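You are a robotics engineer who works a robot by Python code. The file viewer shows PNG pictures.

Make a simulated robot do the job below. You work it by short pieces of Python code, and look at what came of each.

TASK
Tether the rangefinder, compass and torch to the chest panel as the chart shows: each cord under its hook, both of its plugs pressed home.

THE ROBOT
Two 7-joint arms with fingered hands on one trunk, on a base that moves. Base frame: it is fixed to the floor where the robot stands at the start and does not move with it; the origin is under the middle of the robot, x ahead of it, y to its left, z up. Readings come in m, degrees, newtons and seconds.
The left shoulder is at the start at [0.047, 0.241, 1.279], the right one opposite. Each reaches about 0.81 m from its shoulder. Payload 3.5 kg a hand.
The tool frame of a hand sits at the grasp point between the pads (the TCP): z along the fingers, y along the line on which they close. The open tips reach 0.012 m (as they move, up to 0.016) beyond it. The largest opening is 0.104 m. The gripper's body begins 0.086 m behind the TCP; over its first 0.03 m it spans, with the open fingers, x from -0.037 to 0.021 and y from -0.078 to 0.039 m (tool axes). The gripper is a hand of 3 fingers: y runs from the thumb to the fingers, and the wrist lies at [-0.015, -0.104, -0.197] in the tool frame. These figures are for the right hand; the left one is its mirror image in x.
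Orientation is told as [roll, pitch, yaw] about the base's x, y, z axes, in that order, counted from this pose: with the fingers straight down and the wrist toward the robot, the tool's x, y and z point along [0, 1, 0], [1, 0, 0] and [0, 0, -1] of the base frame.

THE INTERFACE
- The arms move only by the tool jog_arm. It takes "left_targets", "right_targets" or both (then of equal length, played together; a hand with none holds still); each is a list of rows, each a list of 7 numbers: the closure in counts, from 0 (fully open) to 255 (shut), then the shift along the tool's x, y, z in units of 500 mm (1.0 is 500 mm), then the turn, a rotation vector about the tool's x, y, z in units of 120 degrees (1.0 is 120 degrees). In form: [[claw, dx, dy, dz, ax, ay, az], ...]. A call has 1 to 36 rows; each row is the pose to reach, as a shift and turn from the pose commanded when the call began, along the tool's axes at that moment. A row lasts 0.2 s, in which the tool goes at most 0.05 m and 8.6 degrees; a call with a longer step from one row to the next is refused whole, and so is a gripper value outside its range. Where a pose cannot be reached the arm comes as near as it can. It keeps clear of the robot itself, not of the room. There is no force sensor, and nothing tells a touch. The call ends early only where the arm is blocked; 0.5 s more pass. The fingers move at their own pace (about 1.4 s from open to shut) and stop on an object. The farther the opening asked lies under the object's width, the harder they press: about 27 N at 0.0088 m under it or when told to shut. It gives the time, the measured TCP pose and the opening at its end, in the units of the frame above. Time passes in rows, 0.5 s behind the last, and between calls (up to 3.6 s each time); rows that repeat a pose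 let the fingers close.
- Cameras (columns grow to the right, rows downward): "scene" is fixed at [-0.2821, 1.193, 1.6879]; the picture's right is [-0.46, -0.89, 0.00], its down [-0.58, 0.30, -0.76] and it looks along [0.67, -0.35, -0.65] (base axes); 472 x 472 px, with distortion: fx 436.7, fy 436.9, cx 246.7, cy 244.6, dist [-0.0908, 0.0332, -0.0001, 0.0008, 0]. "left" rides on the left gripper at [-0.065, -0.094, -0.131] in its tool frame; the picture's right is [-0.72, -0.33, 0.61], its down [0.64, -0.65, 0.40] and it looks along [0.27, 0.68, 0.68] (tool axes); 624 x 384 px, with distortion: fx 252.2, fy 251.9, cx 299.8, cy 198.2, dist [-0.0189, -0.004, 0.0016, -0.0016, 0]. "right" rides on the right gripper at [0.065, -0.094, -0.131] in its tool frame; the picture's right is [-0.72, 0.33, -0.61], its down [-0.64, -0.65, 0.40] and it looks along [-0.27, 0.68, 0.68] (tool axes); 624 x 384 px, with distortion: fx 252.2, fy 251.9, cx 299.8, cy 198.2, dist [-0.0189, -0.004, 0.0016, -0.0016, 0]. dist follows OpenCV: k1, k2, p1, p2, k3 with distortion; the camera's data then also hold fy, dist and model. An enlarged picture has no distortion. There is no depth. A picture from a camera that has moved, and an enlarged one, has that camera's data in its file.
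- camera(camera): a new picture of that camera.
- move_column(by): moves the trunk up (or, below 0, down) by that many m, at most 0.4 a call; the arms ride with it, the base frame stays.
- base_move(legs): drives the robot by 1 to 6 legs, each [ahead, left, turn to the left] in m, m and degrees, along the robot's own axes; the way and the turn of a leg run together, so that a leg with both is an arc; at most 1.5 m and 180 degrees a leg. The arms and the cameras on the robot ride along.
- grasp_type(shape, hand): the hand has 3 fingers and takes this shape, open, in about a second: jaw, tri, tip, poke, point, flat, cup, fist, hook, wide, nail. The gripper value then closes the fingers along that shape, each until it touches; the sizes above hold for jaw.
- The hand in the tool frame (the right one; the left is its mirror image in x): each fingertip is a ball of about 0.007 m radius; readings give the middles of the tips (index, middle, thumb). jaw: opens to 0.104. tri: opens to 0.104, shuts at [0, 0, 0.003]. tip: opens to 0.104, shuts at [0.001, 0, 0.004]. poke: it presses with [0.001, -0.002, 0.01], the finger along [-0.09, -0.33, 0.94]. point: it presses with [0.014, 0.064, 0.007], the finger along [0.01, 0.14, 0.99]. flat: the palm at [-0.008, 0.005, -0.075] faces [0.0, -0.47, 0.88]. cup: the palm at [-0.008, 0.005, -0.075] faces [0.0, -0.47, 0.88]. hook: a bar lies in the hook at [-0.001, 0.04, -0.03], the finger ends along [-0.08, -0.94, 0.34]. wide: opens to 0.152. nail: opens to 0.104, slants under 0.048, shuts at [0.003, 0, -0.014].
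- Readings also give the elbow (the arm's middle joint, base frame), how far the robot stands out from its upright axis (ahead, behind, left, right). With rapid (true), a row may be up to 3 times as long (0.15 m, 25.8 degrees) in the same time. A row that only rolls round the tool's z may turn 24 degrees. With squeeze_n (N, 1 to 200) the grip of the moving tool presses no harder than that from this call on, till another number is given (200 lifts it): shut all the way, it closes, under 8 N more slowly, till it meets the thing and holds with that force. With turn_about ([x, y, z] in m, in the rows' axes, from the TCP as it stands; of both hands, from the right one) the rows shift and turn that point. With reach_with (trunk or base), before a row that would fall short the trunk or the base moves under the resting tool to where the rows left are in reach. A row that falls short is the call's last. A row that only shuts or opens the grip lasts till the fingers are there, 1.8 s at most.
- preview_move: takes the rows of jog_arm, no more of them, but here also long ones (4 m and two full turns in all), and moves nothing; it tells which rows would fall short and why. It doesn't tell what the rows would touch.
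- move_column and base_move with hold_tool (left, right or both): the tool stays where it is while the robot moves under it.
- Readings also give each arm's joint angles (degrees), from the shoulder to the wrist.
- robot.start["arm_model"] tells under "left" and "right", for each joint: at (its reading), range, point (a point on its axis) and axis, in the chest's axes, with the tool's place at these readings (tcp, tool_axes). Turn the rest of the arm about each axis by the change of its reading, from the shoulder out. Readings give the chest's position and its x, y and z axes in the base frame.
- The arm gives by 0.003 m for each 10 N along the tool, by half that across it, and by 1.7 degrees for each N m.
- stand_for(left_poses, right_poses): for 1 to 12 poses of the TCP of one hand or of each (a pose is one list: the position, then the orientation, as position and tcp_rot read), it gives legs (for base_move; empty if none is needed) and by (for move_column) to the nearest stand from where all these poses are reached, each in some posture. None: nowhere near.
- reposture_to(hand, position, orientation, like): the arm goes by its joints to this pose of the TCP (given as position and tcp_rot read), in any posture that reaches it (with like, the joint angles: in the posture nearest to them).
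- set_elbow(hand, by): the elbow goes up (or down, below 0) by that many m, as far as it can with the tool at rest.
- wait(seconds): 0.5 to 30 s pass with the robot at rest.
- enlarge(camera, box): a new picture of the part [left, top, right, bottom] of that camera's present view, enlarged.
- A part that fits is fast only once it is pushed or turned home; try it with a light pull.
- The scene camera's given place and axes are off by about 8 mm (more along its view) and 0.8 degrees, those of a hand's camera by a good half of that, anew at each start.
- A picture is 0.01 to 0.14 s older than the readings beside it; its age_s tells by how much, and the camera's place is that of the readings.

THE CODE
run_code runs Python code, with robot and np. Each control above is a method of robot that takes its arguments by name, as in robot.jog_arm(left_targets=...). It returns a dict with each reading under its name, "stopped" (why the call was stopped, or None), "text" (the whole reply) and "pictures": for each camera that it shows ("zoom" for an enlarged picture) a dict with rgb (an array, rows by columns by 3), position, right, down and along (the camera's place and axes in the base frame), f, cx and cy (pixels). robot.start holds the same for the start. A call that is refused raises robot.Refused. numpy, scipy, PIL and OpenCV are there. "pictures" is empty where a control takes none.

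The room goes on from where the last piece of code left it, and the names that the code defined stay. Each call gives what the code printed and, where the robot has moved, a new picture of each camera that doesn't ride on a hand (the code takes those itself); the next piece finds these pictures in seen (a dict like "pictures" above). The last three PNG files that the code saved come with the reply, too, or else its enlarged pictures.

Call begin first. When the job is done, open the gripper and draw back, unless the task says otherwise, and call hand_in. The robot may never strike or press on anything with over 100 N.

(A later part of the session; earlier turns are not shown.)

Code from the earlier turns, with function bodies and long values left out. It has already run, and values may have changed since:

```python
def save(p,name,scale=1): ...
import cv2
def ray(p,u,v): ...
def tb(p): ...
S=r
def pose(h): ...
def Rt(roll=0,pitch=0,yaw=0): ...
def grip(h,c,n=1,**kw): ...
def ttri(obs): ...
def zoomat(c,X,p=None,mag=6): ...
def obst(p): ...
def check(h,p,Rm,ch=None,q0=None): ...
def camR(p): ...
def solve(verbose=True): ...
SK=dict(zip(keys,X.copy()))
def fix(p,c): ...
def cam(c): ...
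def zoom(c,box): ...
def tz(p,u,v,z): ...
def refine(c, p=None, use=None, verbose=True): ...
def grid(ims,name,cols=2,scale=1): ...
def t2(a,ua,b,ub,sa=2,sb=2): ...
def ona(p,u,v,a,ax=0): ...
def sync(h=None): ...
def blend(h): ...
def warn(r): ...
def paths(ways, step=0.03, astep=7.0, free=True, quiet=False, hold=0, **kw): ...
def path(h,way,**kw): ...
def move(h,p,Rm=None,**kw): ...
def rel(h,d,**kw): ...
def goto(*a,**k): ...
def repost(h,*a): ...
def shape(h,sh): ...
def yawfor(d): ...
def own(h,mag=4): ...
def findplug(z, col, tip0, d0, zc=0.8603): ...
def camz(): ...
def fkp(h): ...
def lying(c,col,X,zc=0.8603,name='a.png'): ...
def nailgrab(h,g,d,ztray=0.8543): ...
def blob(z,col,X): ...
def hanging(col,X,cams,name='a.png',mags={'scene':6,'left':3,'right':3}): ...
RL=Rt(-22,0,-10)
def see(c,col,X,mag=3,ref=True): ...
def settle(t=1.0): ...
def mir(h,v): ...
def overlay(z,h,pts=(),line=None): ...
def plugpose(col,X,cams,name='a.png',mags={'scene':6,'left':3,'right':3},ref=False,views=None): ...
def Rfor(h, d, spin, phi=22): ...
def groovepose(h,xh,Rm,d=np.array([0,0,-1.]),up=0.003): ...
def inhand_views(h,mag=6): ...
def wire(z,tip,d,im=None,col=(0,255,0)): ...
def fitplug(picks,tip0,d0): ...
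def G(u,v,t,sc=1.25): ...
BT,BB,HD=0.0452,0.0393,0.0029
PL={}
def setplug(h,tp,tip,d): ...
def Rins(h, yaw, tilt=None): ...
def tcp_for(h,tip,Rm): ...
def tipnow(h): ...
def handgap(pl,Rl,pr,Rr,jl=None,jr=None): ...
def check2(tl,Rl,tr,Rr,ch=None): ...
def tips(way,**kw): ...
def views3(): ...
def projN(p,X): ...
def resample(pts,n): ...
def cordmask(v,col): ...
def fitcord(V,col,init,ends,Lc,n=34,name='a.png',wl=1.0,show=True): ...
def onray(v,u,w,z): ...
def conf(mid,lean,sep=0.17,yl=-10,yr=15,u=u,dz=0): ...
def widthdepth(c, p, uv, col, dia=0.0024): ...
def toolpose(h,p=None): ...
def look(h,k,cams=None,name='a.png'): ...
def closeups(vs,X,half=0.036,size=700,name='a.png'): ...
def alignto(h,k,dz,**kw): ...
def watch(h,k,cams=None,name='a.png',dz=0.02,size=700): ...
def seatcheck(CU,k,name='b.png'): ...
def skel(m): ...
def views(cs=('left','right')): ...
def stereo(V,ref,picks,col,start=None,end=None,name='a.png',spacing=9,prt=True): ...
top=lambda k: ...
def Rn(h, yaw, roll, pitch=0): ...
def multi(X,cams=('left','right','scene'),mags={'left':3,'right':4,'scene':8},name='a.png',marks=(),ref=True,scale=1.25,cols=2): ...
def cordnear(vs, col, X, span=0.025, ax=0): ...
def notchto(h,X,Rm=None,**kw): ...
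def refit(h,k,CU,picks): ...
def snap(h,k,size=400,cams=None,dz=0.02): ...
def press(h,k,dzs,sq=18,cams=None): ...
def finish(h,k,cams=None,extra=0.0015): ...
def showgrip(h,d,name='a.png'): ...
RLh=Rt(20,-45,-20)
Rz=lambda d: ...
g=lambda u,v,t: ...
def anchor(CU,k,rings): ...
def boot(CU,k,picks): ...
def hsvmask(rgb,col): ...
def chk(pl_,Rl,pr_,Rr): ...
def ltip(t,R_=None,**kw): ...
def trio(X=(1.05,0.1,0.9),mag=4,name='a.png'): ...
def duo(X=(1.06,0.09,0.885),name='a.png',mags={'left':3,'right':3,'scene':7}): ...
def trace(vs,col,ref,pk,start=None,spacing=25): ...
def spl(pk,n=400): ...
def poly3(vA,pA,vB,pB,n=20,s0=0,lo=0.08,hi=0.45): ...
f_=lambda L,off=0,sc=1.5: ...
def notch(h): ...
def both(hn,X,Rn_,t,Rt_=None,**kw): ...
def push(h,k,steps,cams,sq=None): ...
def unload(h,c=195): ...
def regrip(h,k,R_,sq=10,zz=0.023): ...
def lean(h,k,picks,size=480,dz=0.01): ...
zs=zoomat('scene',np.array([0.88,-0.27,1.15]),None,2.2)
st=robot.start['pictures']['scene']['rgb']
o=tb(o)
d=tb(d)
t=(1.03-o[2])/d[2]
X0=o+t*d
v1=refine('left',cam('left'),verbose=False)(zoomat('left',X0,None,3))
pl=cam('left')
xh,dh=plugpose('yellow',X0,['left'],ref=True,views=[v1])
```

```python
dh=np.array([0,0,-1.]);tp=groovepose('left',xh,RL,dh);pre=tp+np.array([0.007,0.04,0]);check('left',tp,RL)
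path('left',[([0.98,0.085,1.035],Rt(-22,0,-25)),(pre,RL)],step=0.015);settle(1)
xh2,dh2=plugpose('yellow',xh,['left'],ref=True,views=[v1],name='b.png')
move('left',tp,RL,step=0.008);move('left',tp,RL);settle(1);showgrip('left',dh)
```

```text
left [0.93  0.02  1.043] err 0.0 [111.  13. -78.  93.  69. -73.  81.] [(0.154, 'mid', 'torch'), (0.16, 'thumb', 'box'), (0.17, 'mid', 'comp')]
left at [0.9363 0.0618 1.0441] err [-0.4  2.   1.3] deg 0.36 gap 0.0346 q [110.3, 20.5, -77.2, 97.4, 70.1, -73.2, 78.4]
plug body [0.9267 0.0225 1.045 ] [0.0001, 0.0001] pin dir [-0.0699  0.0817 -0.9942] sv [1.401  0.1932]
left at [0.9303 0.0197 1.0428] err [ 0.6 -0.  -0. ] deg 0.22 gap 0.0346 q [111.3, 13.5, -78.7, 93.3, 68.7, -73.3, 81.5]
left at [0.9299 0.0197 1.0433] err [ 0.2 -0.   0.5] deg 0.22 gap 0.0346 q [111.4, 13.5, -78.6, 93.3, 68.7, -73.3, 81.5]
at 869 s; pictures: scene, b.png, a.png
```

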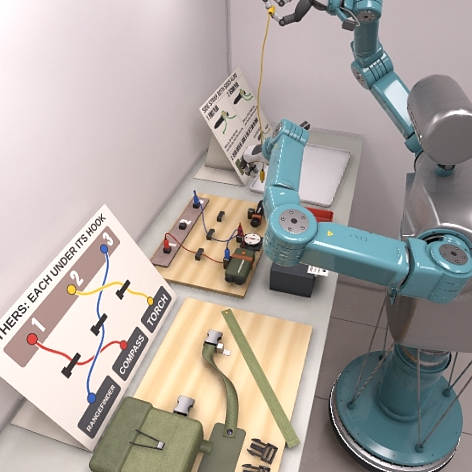

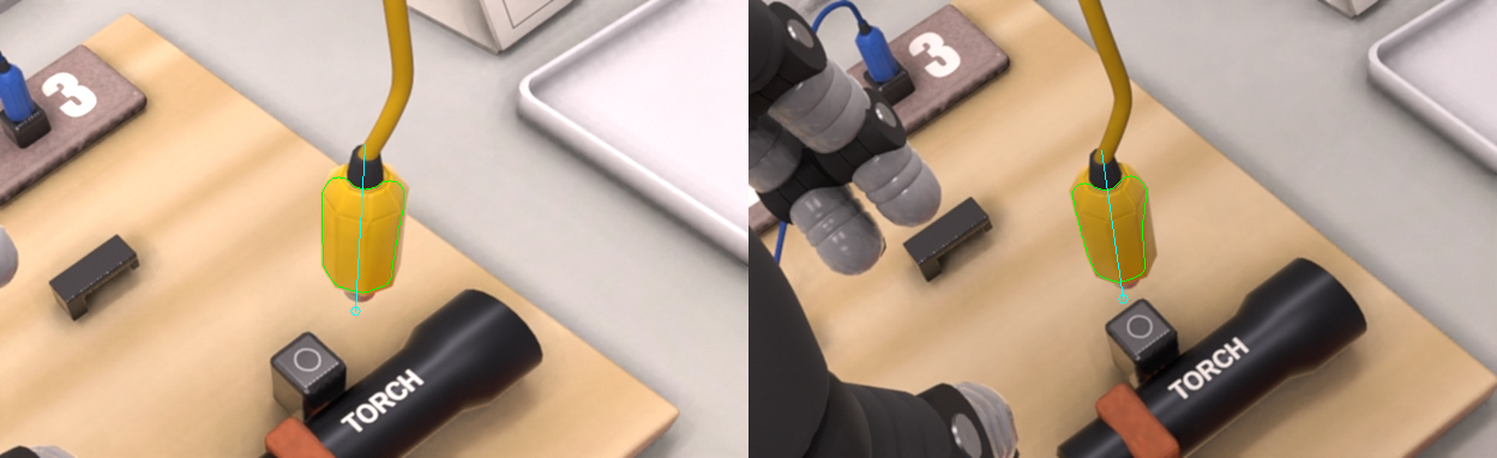

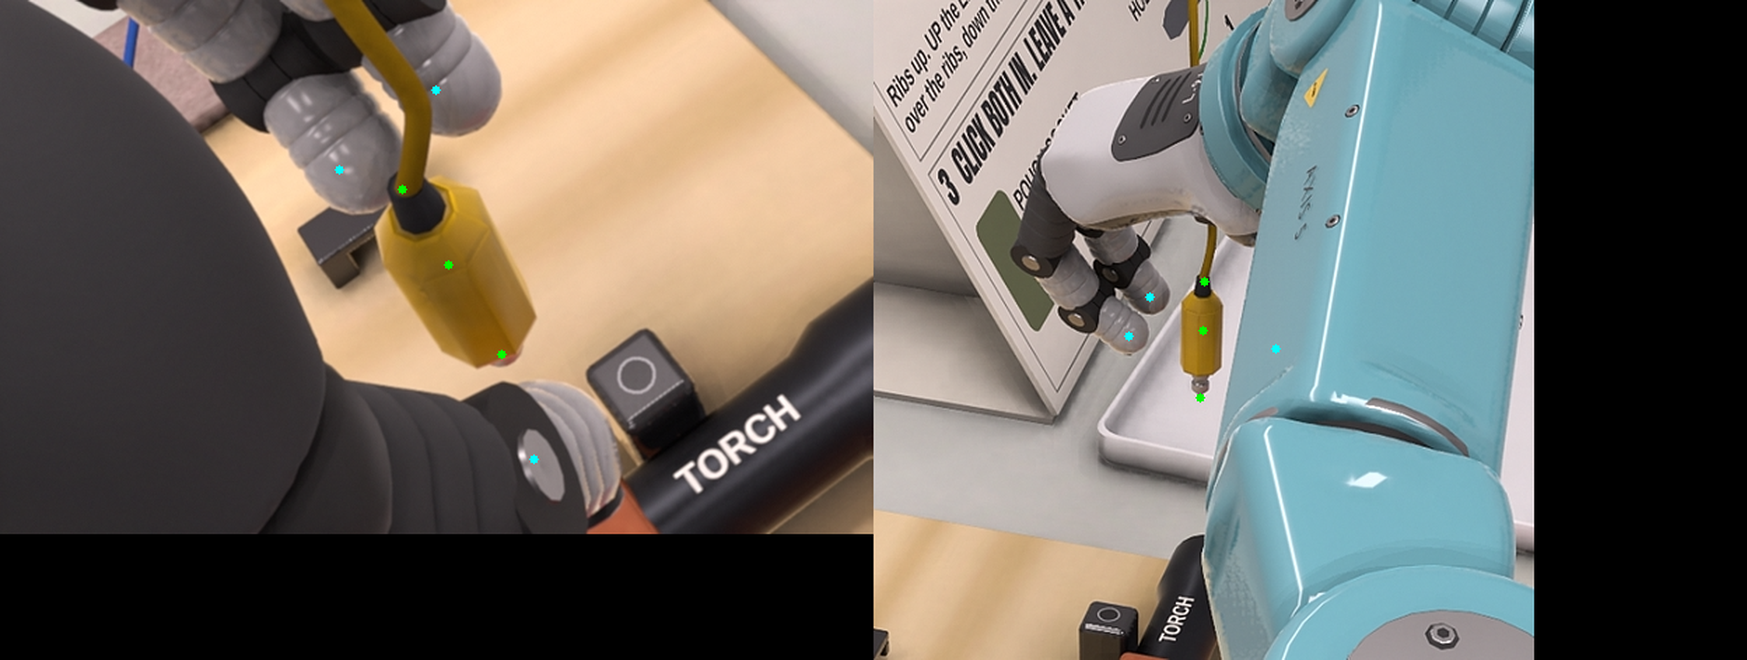

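```python
grip('left',255,squeeze_n=8);settle(1.5);print(S['left_finger_gap'],S['left_fingertips'])
showgrip('left',dh)
```

```text
left gap 0.0039 [[-0.0093, 0.0086, 0.0038], [0.0079, 0.0091, 0.004], [-0.0012, -0.0133, 0.0034]]
0.0038 [[-0.0069, 0.0082, 0.0044], [0.009, 0.0073, 0.0035], [-0.0019, -0.0117, 0.0034]]
at 873 s; pictures: scene, a.png
```

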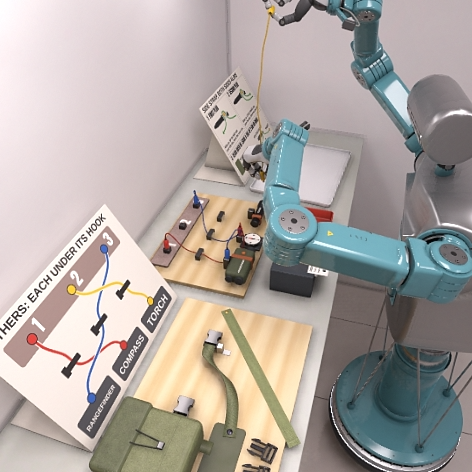

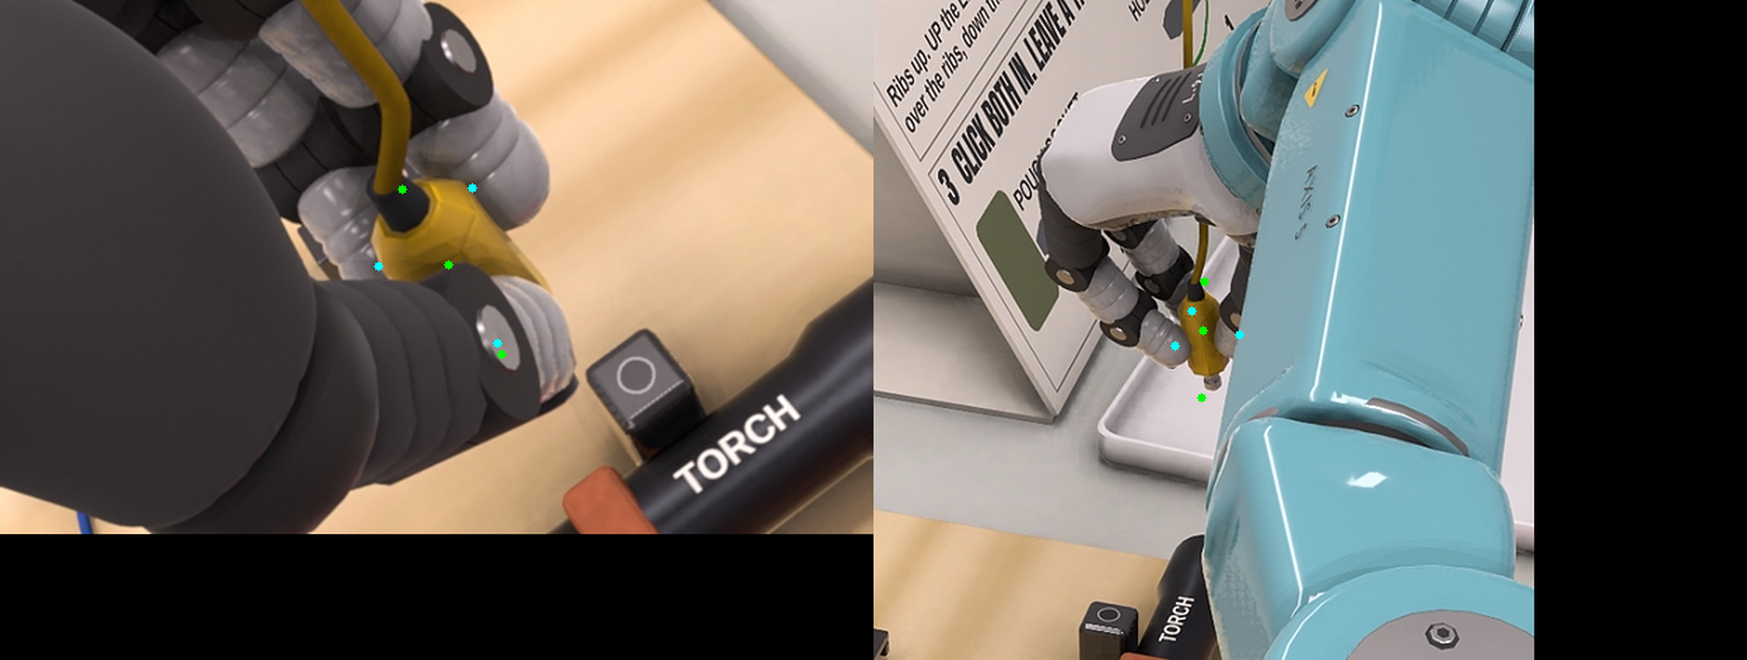

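```python
WL=[([0.95,0.12,1.10],Rt(-15,-5,-12)),([0.96,0.16,1.22],Rt(0,-20,-15)),([0.95,0.14,1.34],Rt(15,-35,-20)),([0.95,0.09,1.42],RLh)]
WR=[([0.94,-0.07,1.36],Rt(5,-45,10)),([0.95,-0.09,1.24],Rt(15,-25,5)),([0.95,-0.06,1.13],Rt(25,-8,0)),([0.95,0.0,1.085],Rt(30,0,0))]
for a_,b_ in zip(WL,WR): chk(a_[0],a_[1],b_[0],b_[1]);print(np.linalg.norm(np.array(a_[0])-b_[0]))
```

```text
L 0.0 [117.  27. -76.  97.  75. -77.  67.] [(0.203, 'upper', 'box'), (0.21, 'mid', 'rfd')] 
R 0.0 [126.  42. -53. 101.  61. -79.  45.] [(0.245, 'upper', 'redtray'), (0.252, 'upper', 'table')] gap (0.185, 'camera', 'camera')
0.32218007387174025
L 0.0 [131.  26. -75.  94.  70. -83.  56.] [(0.227, 'upper', 'box'), (0.255, 'upper', 'table')] 
R 0.0 [115.  48. -52. 103.  72. -82.  49.] [(0.231, 'upper', 'redtray'), (0.234, 'upper', 'table')] gap (0.159, 'camera', 'camera')
0.25099800796022265
L 0.0 [144.  18. -76.  85.  62. -85.  49.] [(0.244, 'upper', 'box'), (0.281, 'upper', 'table')] 
R 0.0 [102.  47. -53. 106.  75. -81.  61.] [(0.203, 'upper', 'table'), (0.211, 'fore', 'table')] gap (0.15, 'camera', 'camera')
0.29000000000000015
L 0.0 [151.   5. -78.  68.  56. -81.  47.] [(0.25, 'upper', 'box'), (0.293, 'upper', 'box')] 
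R 0.0 [ 98.  40. -55. 105.  73. -81.  70.] [(0.186, 'upper', 'table'), (0.189, 'fore', 'table')] gap (0.164, 'camera', 'camera')
0.3468789414190489
at 873 s; pictures: none, as the robot has not moved
```

```python
paths({'left':WL,'right':WR},step=0.02,astep=5);settle(1)
print(S['left_finger_gap'],S['right_finger_gap'])
zs=zoomat('scene',np.array([0.95,0.05,1.25]),None,2.2);grid([zs['rgb'],own('left'),own('right')],'a.png',3,1.1)
```

```text
left at [0.9505 0.0907 1.4199] err [ 0.5  0.7 -0.1] deg 0.32 gap 0.0026 q [150.7, 4.8, -77.6, 68.4, 54.8, -81.7, 47.0]
right at [0.9495 0.0019 1.0844] err [-0.5  1.9 -0.6] deg 0.3 gap 0.0084 q [100.7, 41.4, -59.1, 105.2, 74.7, -77.8, 70.8]
0.0028 0.0084
at 880 s; pictures: scene
```

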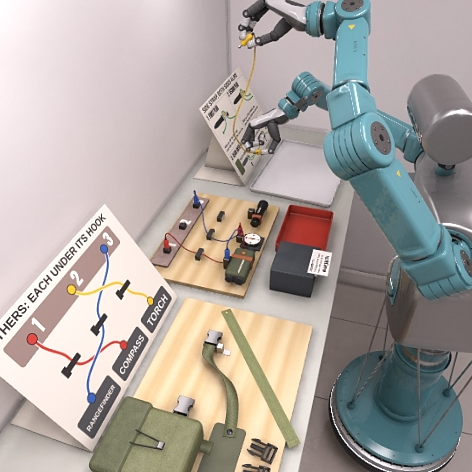

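```python
move('right',[0.95,0.02,1.06],Rt(30,0,0),step=0.01);settle(1)
zs=zoomat('scene',np.array([0.95,0.05,1.25]),None,2.2);grid([zs['rgb'],own('left'),own('right'),cam('right')['rgb']],'a.png',2,1.2)
```

```text
right at [0.9499 0.0201 1.0601] err [-0.1  0.1  0.1] deg 0.22 gap 0.0084 q [98.0, 39.9, -60.6, 106.9, 71.0, -75.9, 73.7]
at 882 s; pictures: scene, a.png
```

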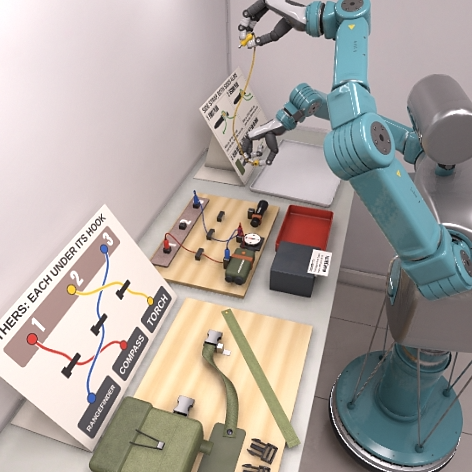

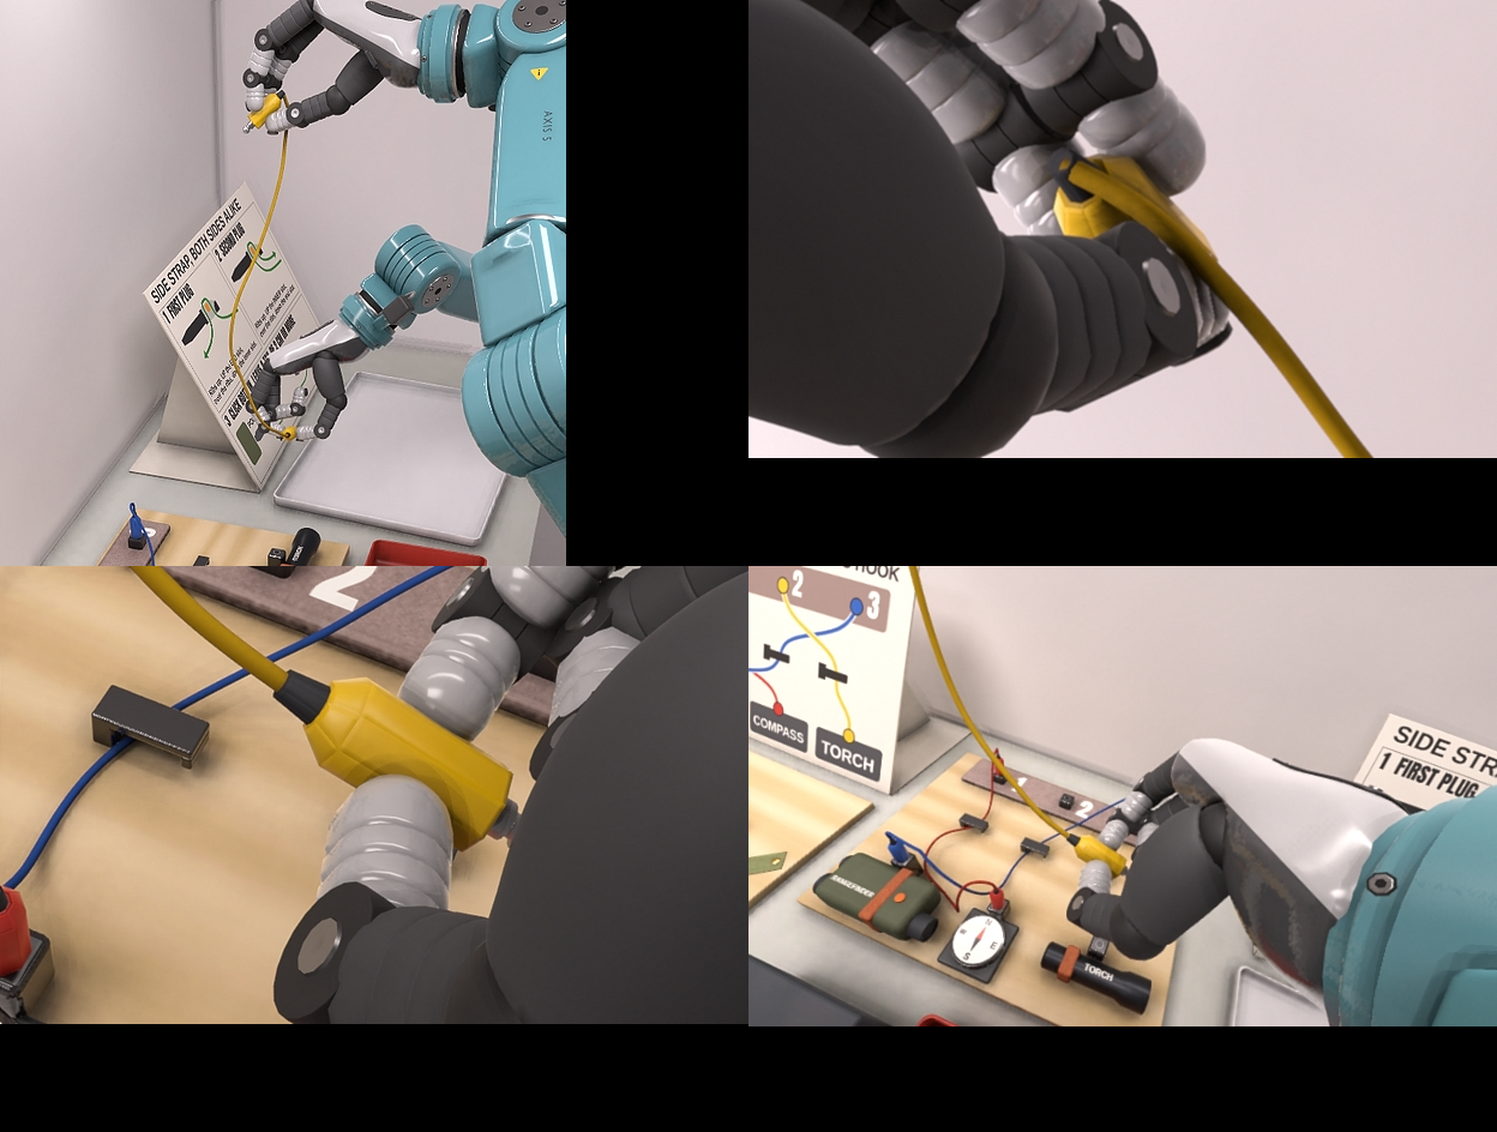

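```python
move('left',[0.945,0.085,1.45],RLh,step=0.01);settle(0.5)
grip('right',150); settle(1)
move('right',[0.945,-0.03,1.04],Rt(22,0,10),step=0.01)
shape('right','tri'); grip('right',170,squeeze_n=8); settle(3)
ps=cam('scene');pr=cam('right')
grid([ps['rgb'],pr['rgb']],'a.png',2,1.5)
```

```text
left at [0.9449 0.0855 1.4489] err [-0.1  0.5 -1.1] deg 0.32 gap 0.0028 q [153.3, 0.6, -75.7, 58.8, 56.2, -80.9, 41.4]
right gap 0.0418 [[0.0007, 0.0287, -0.0134], [-0.0084, -0.0038, -0.0481], [0.0009, -0.0292, -0.015]]
right at [ 0.9449 -0.0306  1.04  ] err [-0.1 -0.6 -0. ] deg 0.46 gap 0.0419 q [96.6, 45.3, -59.8, 104.5, 78.4, -76.5, 53.3]
right gap 0.0341 [[0.0086, 0.0235, 0.0041], [-0.0094, 0.0241, 0.0048], [0.0007, -0.0251, 0.0032]]
at 895 s; pictures: scene, a.png
```

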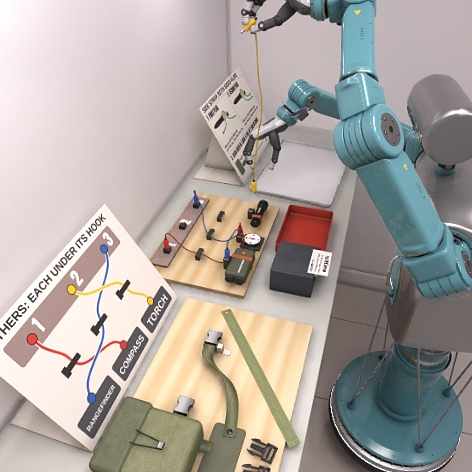

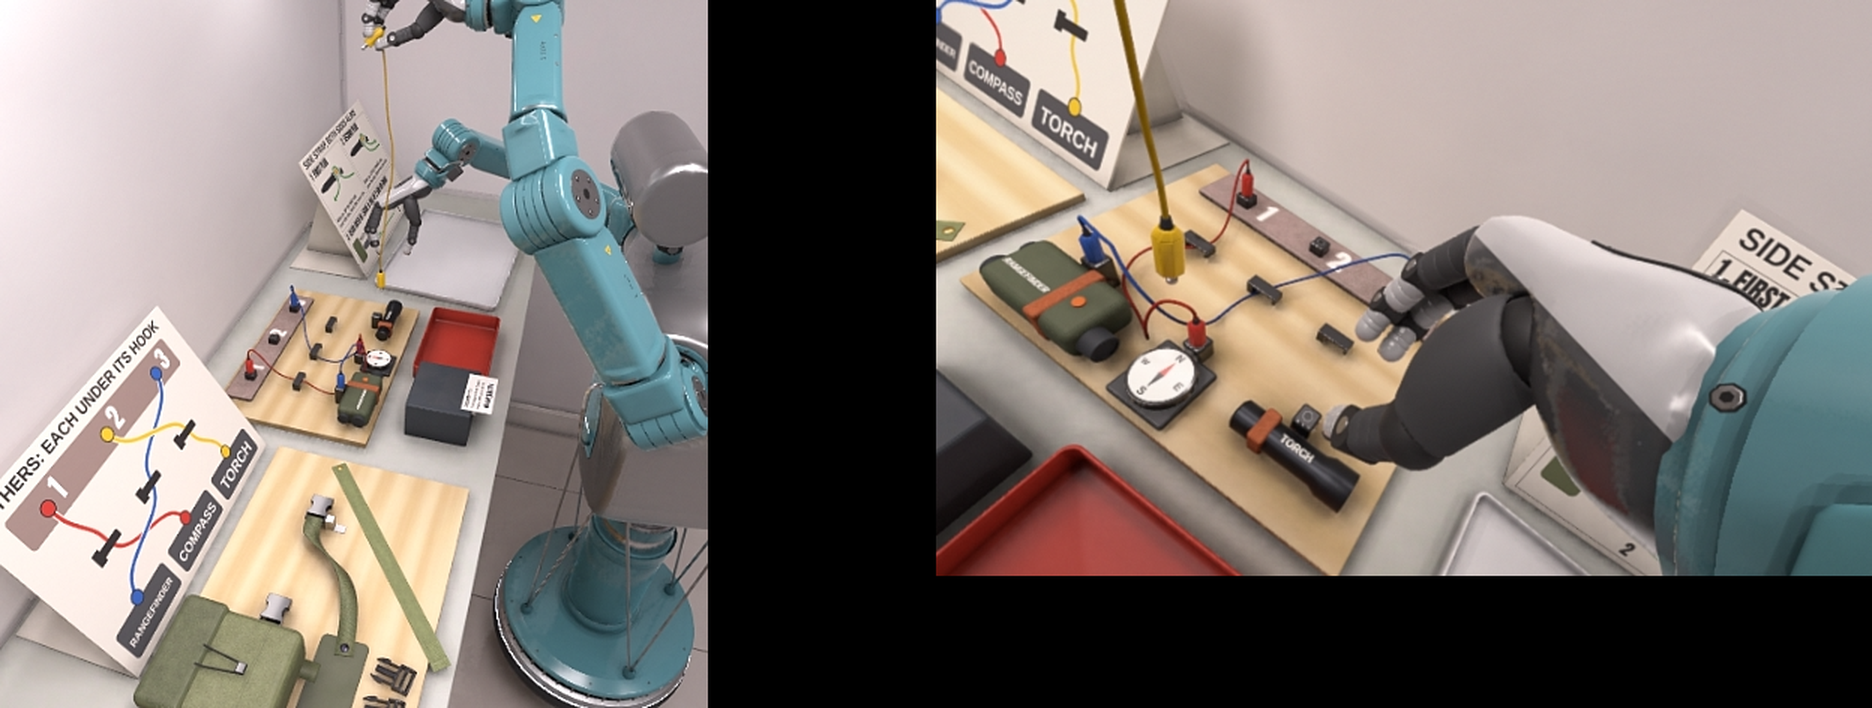

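```python
X,e=ttri([(pr,(1168-936)/1.5,253/1.5),(ps,381/1.5,279/1.5)]);print(X,e)
settle(2);xh,_=plugpose('yellow',X,['right','scene'],name='b.png')
dh=np.array([0,0,-1.]);Rm=Rt(20,0,10);tp=groovepose('right',xh,Rm,dh);check('right',tp,Rm)
move('right',tp+[0.007,-0.04,0],Rm,step=0.015);settle(1)
xh,_=plugpose('yellow',xh,['right','scene'],name='b.png');tp=groovepose('right',xh,Rm,dh)
move('right',tp,Rm,step=0.008);move('right',tp,Rm);settle(1);showgrip('right',dh)
```

```text
[0.9359 0.0822 1.0434] [0.0005, 0.0005]
plug body [0.9366 0.0827 1.0425] [0.0, 0.0] pin dir [-0.0226 -0.043  -0.9988] sv [1.2728 0.6165]
right [0.936 0.081 1.049] err 0.0 [102.  28. -65. 102.  70. -81.  67.] [(0.161, 'mid', 'torch'), (0.165, 'thumb', 'box'), (0.174, 'mid', 'comp')]
right at [0.9428 0.0405 1.0489] err [-0.  -0.9  0.1] deg 0.36 gap 0.0366 q [101.2, 33.6, -64.0, 102.3, 72.7, -79.7, 62.2]
plug body [0.9371 0.0827 1.0419] [0.0007, 0.0007] pin dir [-0.0445  0.0153 -0.9989] sv [1.0554 0.9413]
right at [0.9349 0.0806 1.0483] err [-1.4 -0.7  0.1] deg 0.3 gap 0.0366 q [101.8, 28.0, -65.2, 102.0, 69.8, -80.8, 67.2]
right at [0.9365 0.0805 1.0487] err [ 0.2 -0.8  0.5] deg 0.3 gap 0.0366 q [101.8, 27.9, -65.3, 101.8, 69.8, -80.7, 67.0]
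at 902 s; pictures: scene, b.png, a.png
```

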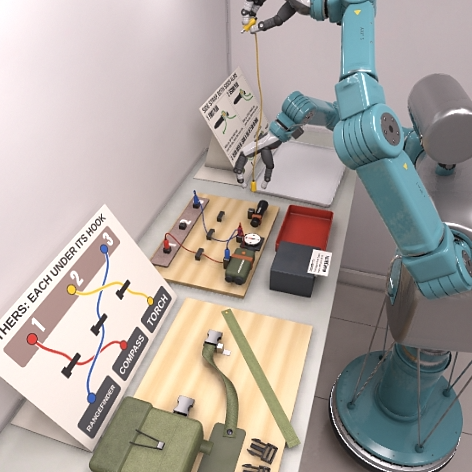

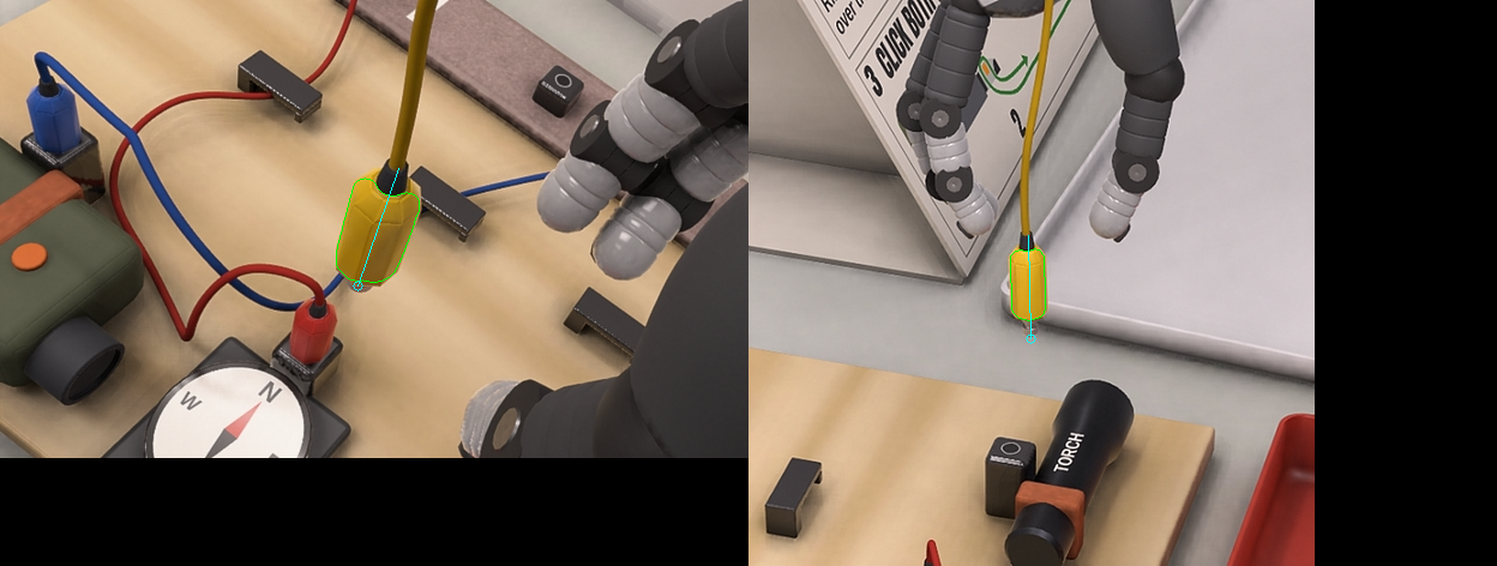

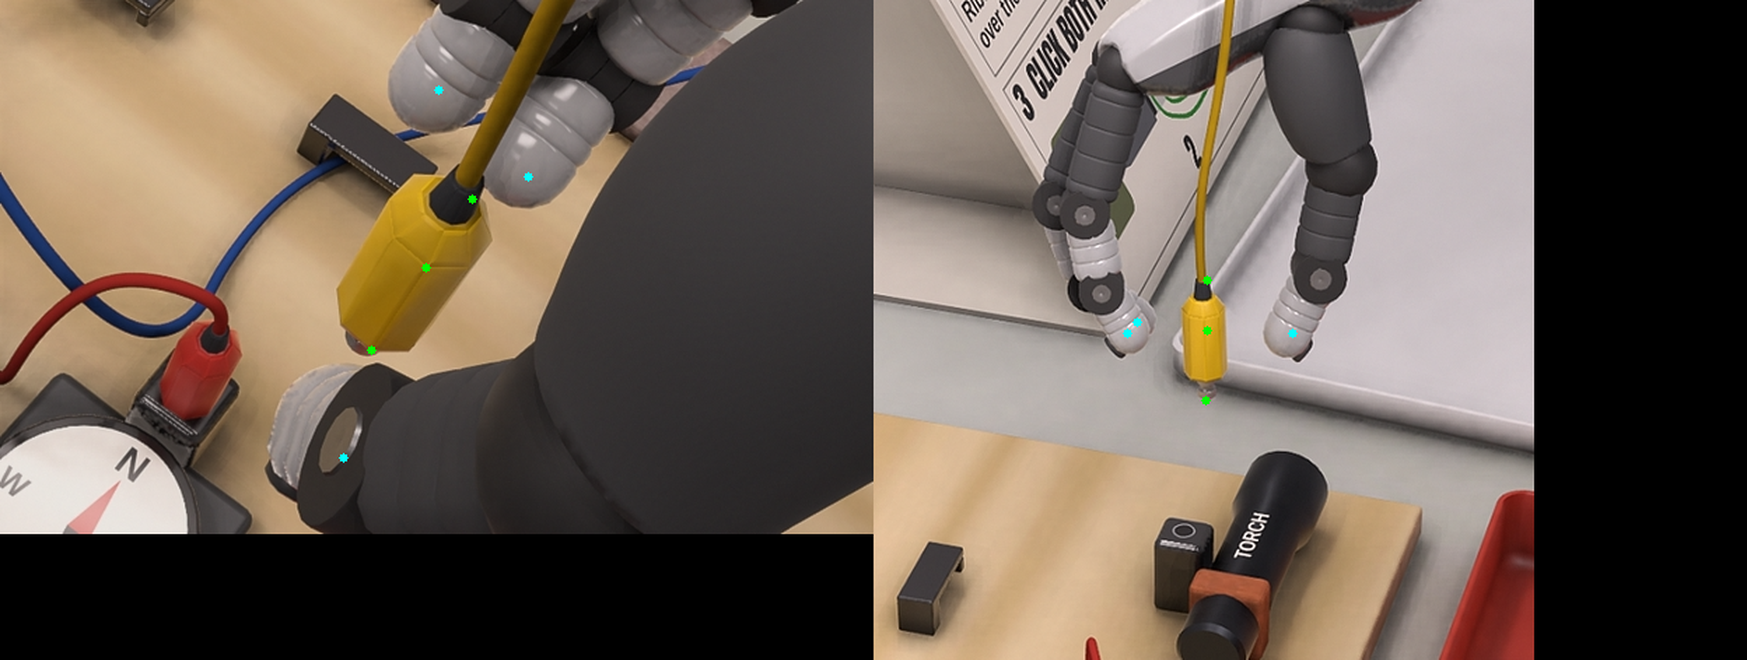

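```python
rel('right',[0.0005,0.0013,0],quiet=True);settle(0.5)
grip('right',255,squeeze_n=8);settle(1.2);print(S['right_finger_gap'],S['right_fingertips'])
showgrip('right',dh,'b.png')
```

```text
right gap 0.0056 [[0.0093, 0.0073, 0.004], [-0.0078, 0.0091, 0.0032], [0.0003, -0.0133, 0.0036]]
0.0063 [[0.0084, 0.006, 0.0029], [-0.008, 0.0105, 0.005], [0.001, -0.0126, 0.0031]]
at 907 s; pictures: scene, b.png
```

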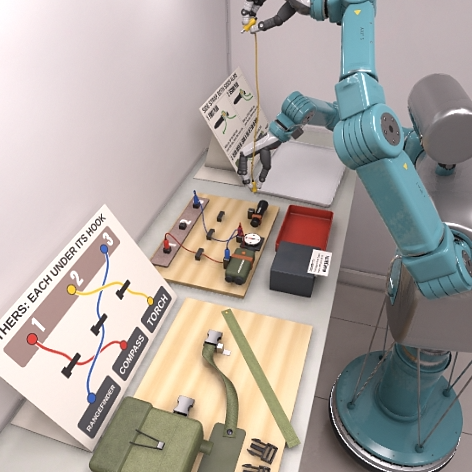

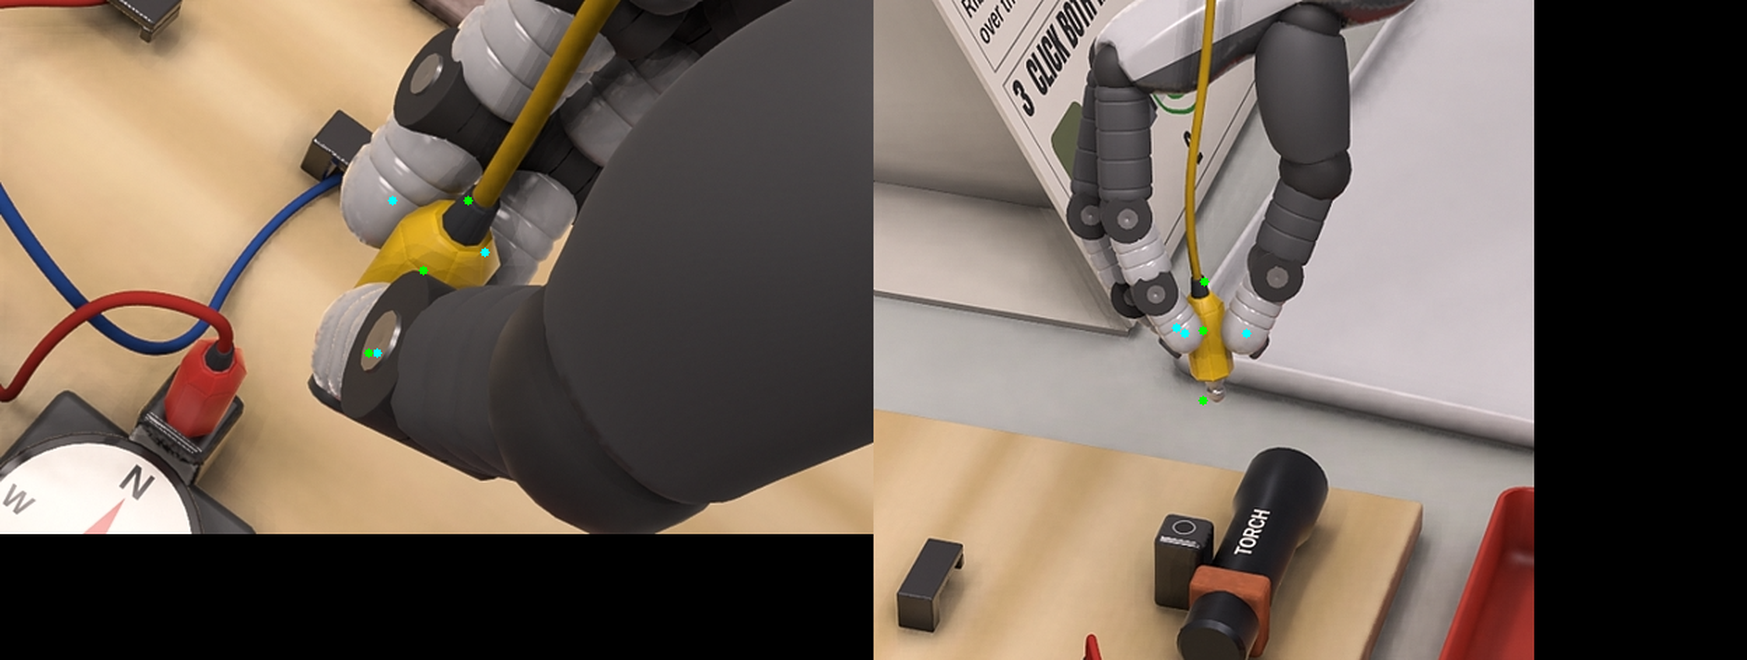

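```python
paths({'left':[([0.96,0.16,1.35],RLh),([0.97,0.22,1.23],Rt(-10,-20,-15)),([0.97,0.22,1.14],Rt(-22,0,-10))],
       'right':[([0.95,0.05,1.08],Rt(18,0,10)),([0.97,0.01,1.13],Rt(15,0,15)),([0.97,0.01,1.13],Rt(15,0,15))]},step=0.02,astep=5)
settle(1.5)
VL,tpL=inhand_views('left',5);VR,tpR=inhand_views('right',5)
grid([z['rgb'] for z in VL+VR],'a.png',2,1.4)
print([z['rgb'].shape for z in VL+VR])
```

```text
left at [0.9686 0.2198 1.1401] err [-1.4 -0.2  0.1] deg 0.42 gap 0.0028 q [117.3, 38.2, -69.9, 89.0, 88.9, -79.0, 52.1]
right at [0.9708 0.0106 1.1315] err [0.8 0.6 1.5] deg 0.3 gap 0.0061 q [111.8, 29.6, -61.4, 85.3, 80.7, -86.7, 44.3]
[(382, 624, 3), (382, 624, 3), (382, 624, 3), (382, 624, 3)]
at 912 s; pictures: scene, a.png
```

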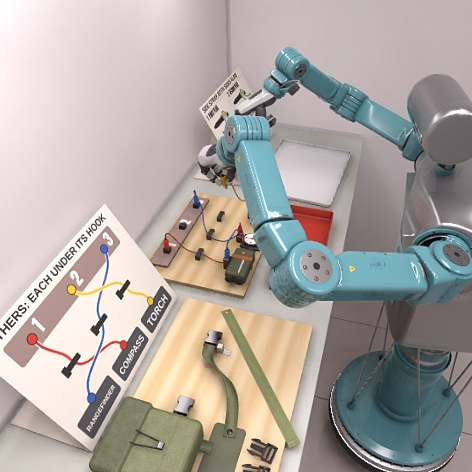

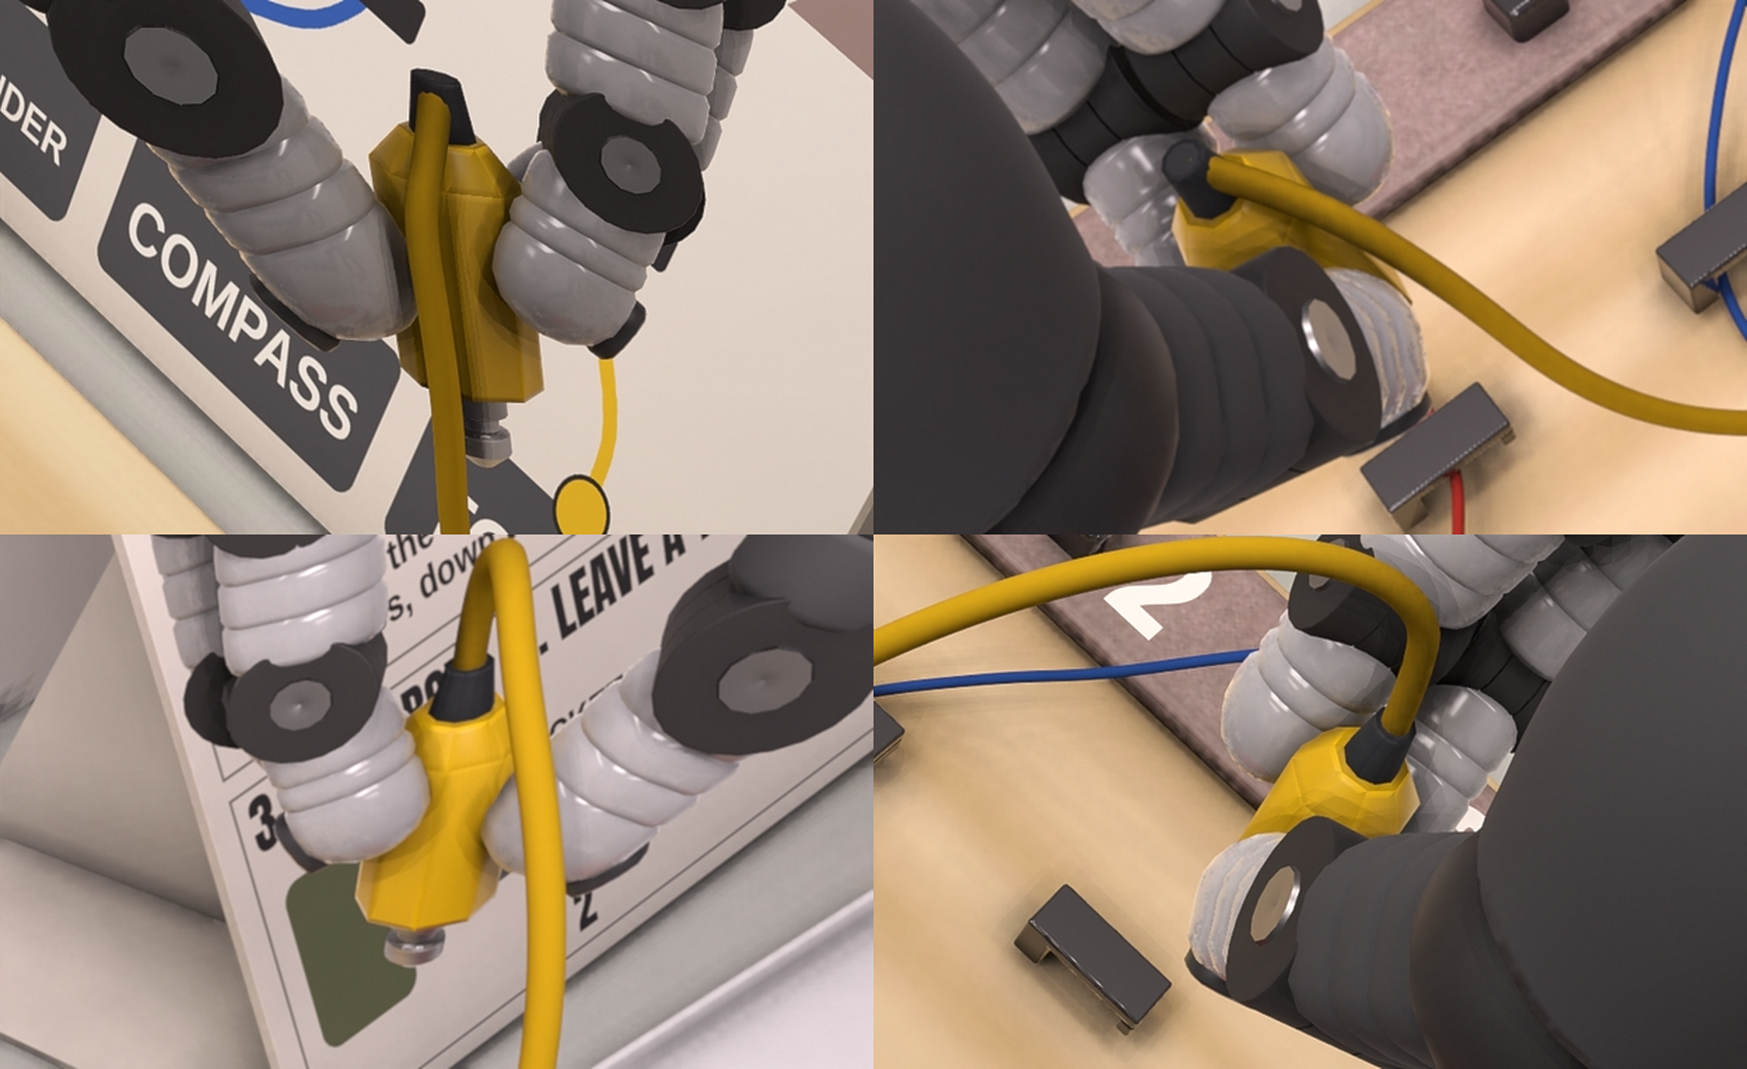

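```python
tip,d=fitplug([(VL[0],BT,g(435,74,0),1),(VL[0],BB,g(446,135,0),1),(VL[0],HD,g(489,440,0),1),(VL[1],BT,g(1186,157,1),1),(VL[1],BB,g(1208,192,1),1)],tpL[0]+tpL[1]@PL['left'][0],tpL[1]@PL['left'][1]);setplug('left',tpL,tip,d)
ims=[wire(z,tip,d) for z in VL]
tip,d=fitplug([(VR[0],BT,g(470,668,2),1),(VR[0],BB,g(463,709,2),1),(VR[0],HD,g(414,942,2),1),(VR[1],BT,g(1395,724,3),1),(VR[1],BB,g(1374,757,3),1)],tpR[0]+tpR[1]@PL['right'][0],tpR[1]@PL['right'][1]);setplug('right',tpR,tip,d)
ims+=[wire(z,tip,d) for z in VR]
grid(ims,'a.png',2,1.1)
goto(0.40,0.10)
for yl in (0,-10,-20):
    print('yaw',yl);check2(SK['s2']+[0,0,-0.01],Rins('left',yl),[1.0,-0.12,1.03],Rt(10,10,15))
```

```text
res px [ 0.   2.6 -1.8 -0.5  0.1 -1.  -3.   0.7  2.3 -2.2]
left tip in tool [ 0.0072 -0.0008  0.0268] dir in tool [ 0.2375 -0.0725  0.9687] world dir [-0.0998 -0.1257 -0.987 ]
res px [-0.3 -2.3 -1.5 -0.4  0.  -0.1 -0.8  0.4 -1.2  1.6]
right tip in tool [-0.0119 -0.0051  0.0296] dir in tool [-0.3454 -0.1299  0.9294] world dir [-0.0968 -0.1251 -0.9874]
base [ 0.3982  0.0951 -1.1   ]
yaw 0
L 0.0 [ 99.   8. -86.  51.  61. -54.  57.] [(0.055, 'knuck', 'wall'), (0.061, 'mid', 'board')] 
R 0.0 [107.  37. -64.  77.  83. -90.  27.] [(0.108, 'mid', 'Rchart'), (0.109, 'knuck', 'Rchart')] gap (0.168, 'camera', 'knuck') dist 0.311
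yaw -10
L 0.0 [ 98.   8. -82.  47.  70. -50.  39.] [(0.052, 'knuck', 'wall'), (0.061, 'mid', 'board')] 
R 0.0 [107.  37. -64.  77.  83. -90.  27.] [(0.108, 'mid', 'Rchart'), (0.109, 'knuck', 'Rchart')] gap (0.186, 'camera', 'knuck') dist 0.311
yaw -20
L 0.0 [ 97.   7. -78.  40.  80. -50.  17.] [(0.049, 'knuck', 'wall'), (0.061, 'mid', 'board')] 
R 0.0 [107.  37. -64.  77.  83. -90.  27.] [(0.108, 'mid', 'Rchart'), (0.109, 'knuck', 'Rchart')] gap (0.204, 'camera', 'knuck') dist 0.311
at 914 s; pictures: scene, a.png
```

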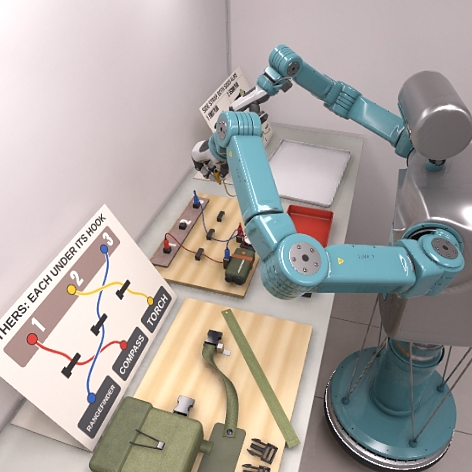

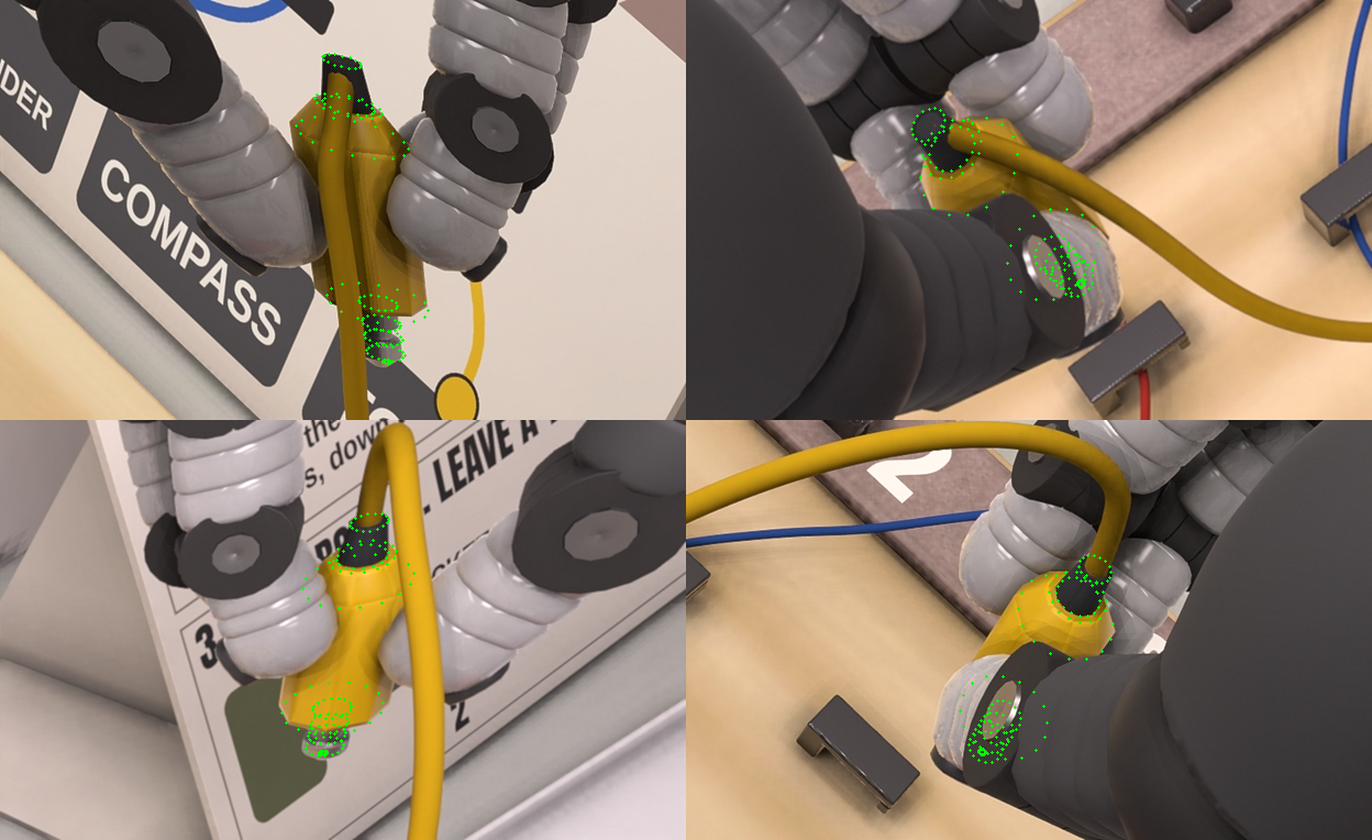

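```python
RL_=Rins('left',-8);RRv=Rt(10,8,15)
check2(SK['s2']+[0,0,0.03],RL_,[0.98,-0.10,1.05],RRv)
tips([(SK['s2']+[-0.03,0.02,0.14],RL_,[0.975,-0.10,1.09],RRv),(SK['s2']+[0,0,0.03],RL_,[0.98,-0.10,1.055],RRv)],step=0.02)
settle(1)
pl=cam('left');pr=cam('right');grid([pl['rgb'],pr['rgb']],'a.png',2,1.4)
```

```text
L 0.0 [102.   8. -82.  48.  70. -55.  41.] [(0.052, 'knuck', 'wall'), (0.065, 'mid', 'wall')] 
R 0.0 [108.  38. -63.  85.  84. -91.  34.] [(0.143, 'mid', 'Rchart'), (0.145, 'knuck', 'Rchart')] gap (0.157, 'camera', 'knuck') dist 0.297
left at [1.1472 0.1108 0.9486] err [ 3.8 -0.9 -1. ] deg 0.31 gap 0.0029 q [101.8, 7.2, -81.3, 45.9, 70.4, -54.6, 39.5]
right at [ 0.9874 -0.0911  1.0849] err [-0.   0.1 -0.3] deg 0.1 gap 0.0061 q [108.3, 37.7, -62.5, 83.9, 83.8, -91.7, 33.4]
at 919 s; pictures: scene, a.png
```

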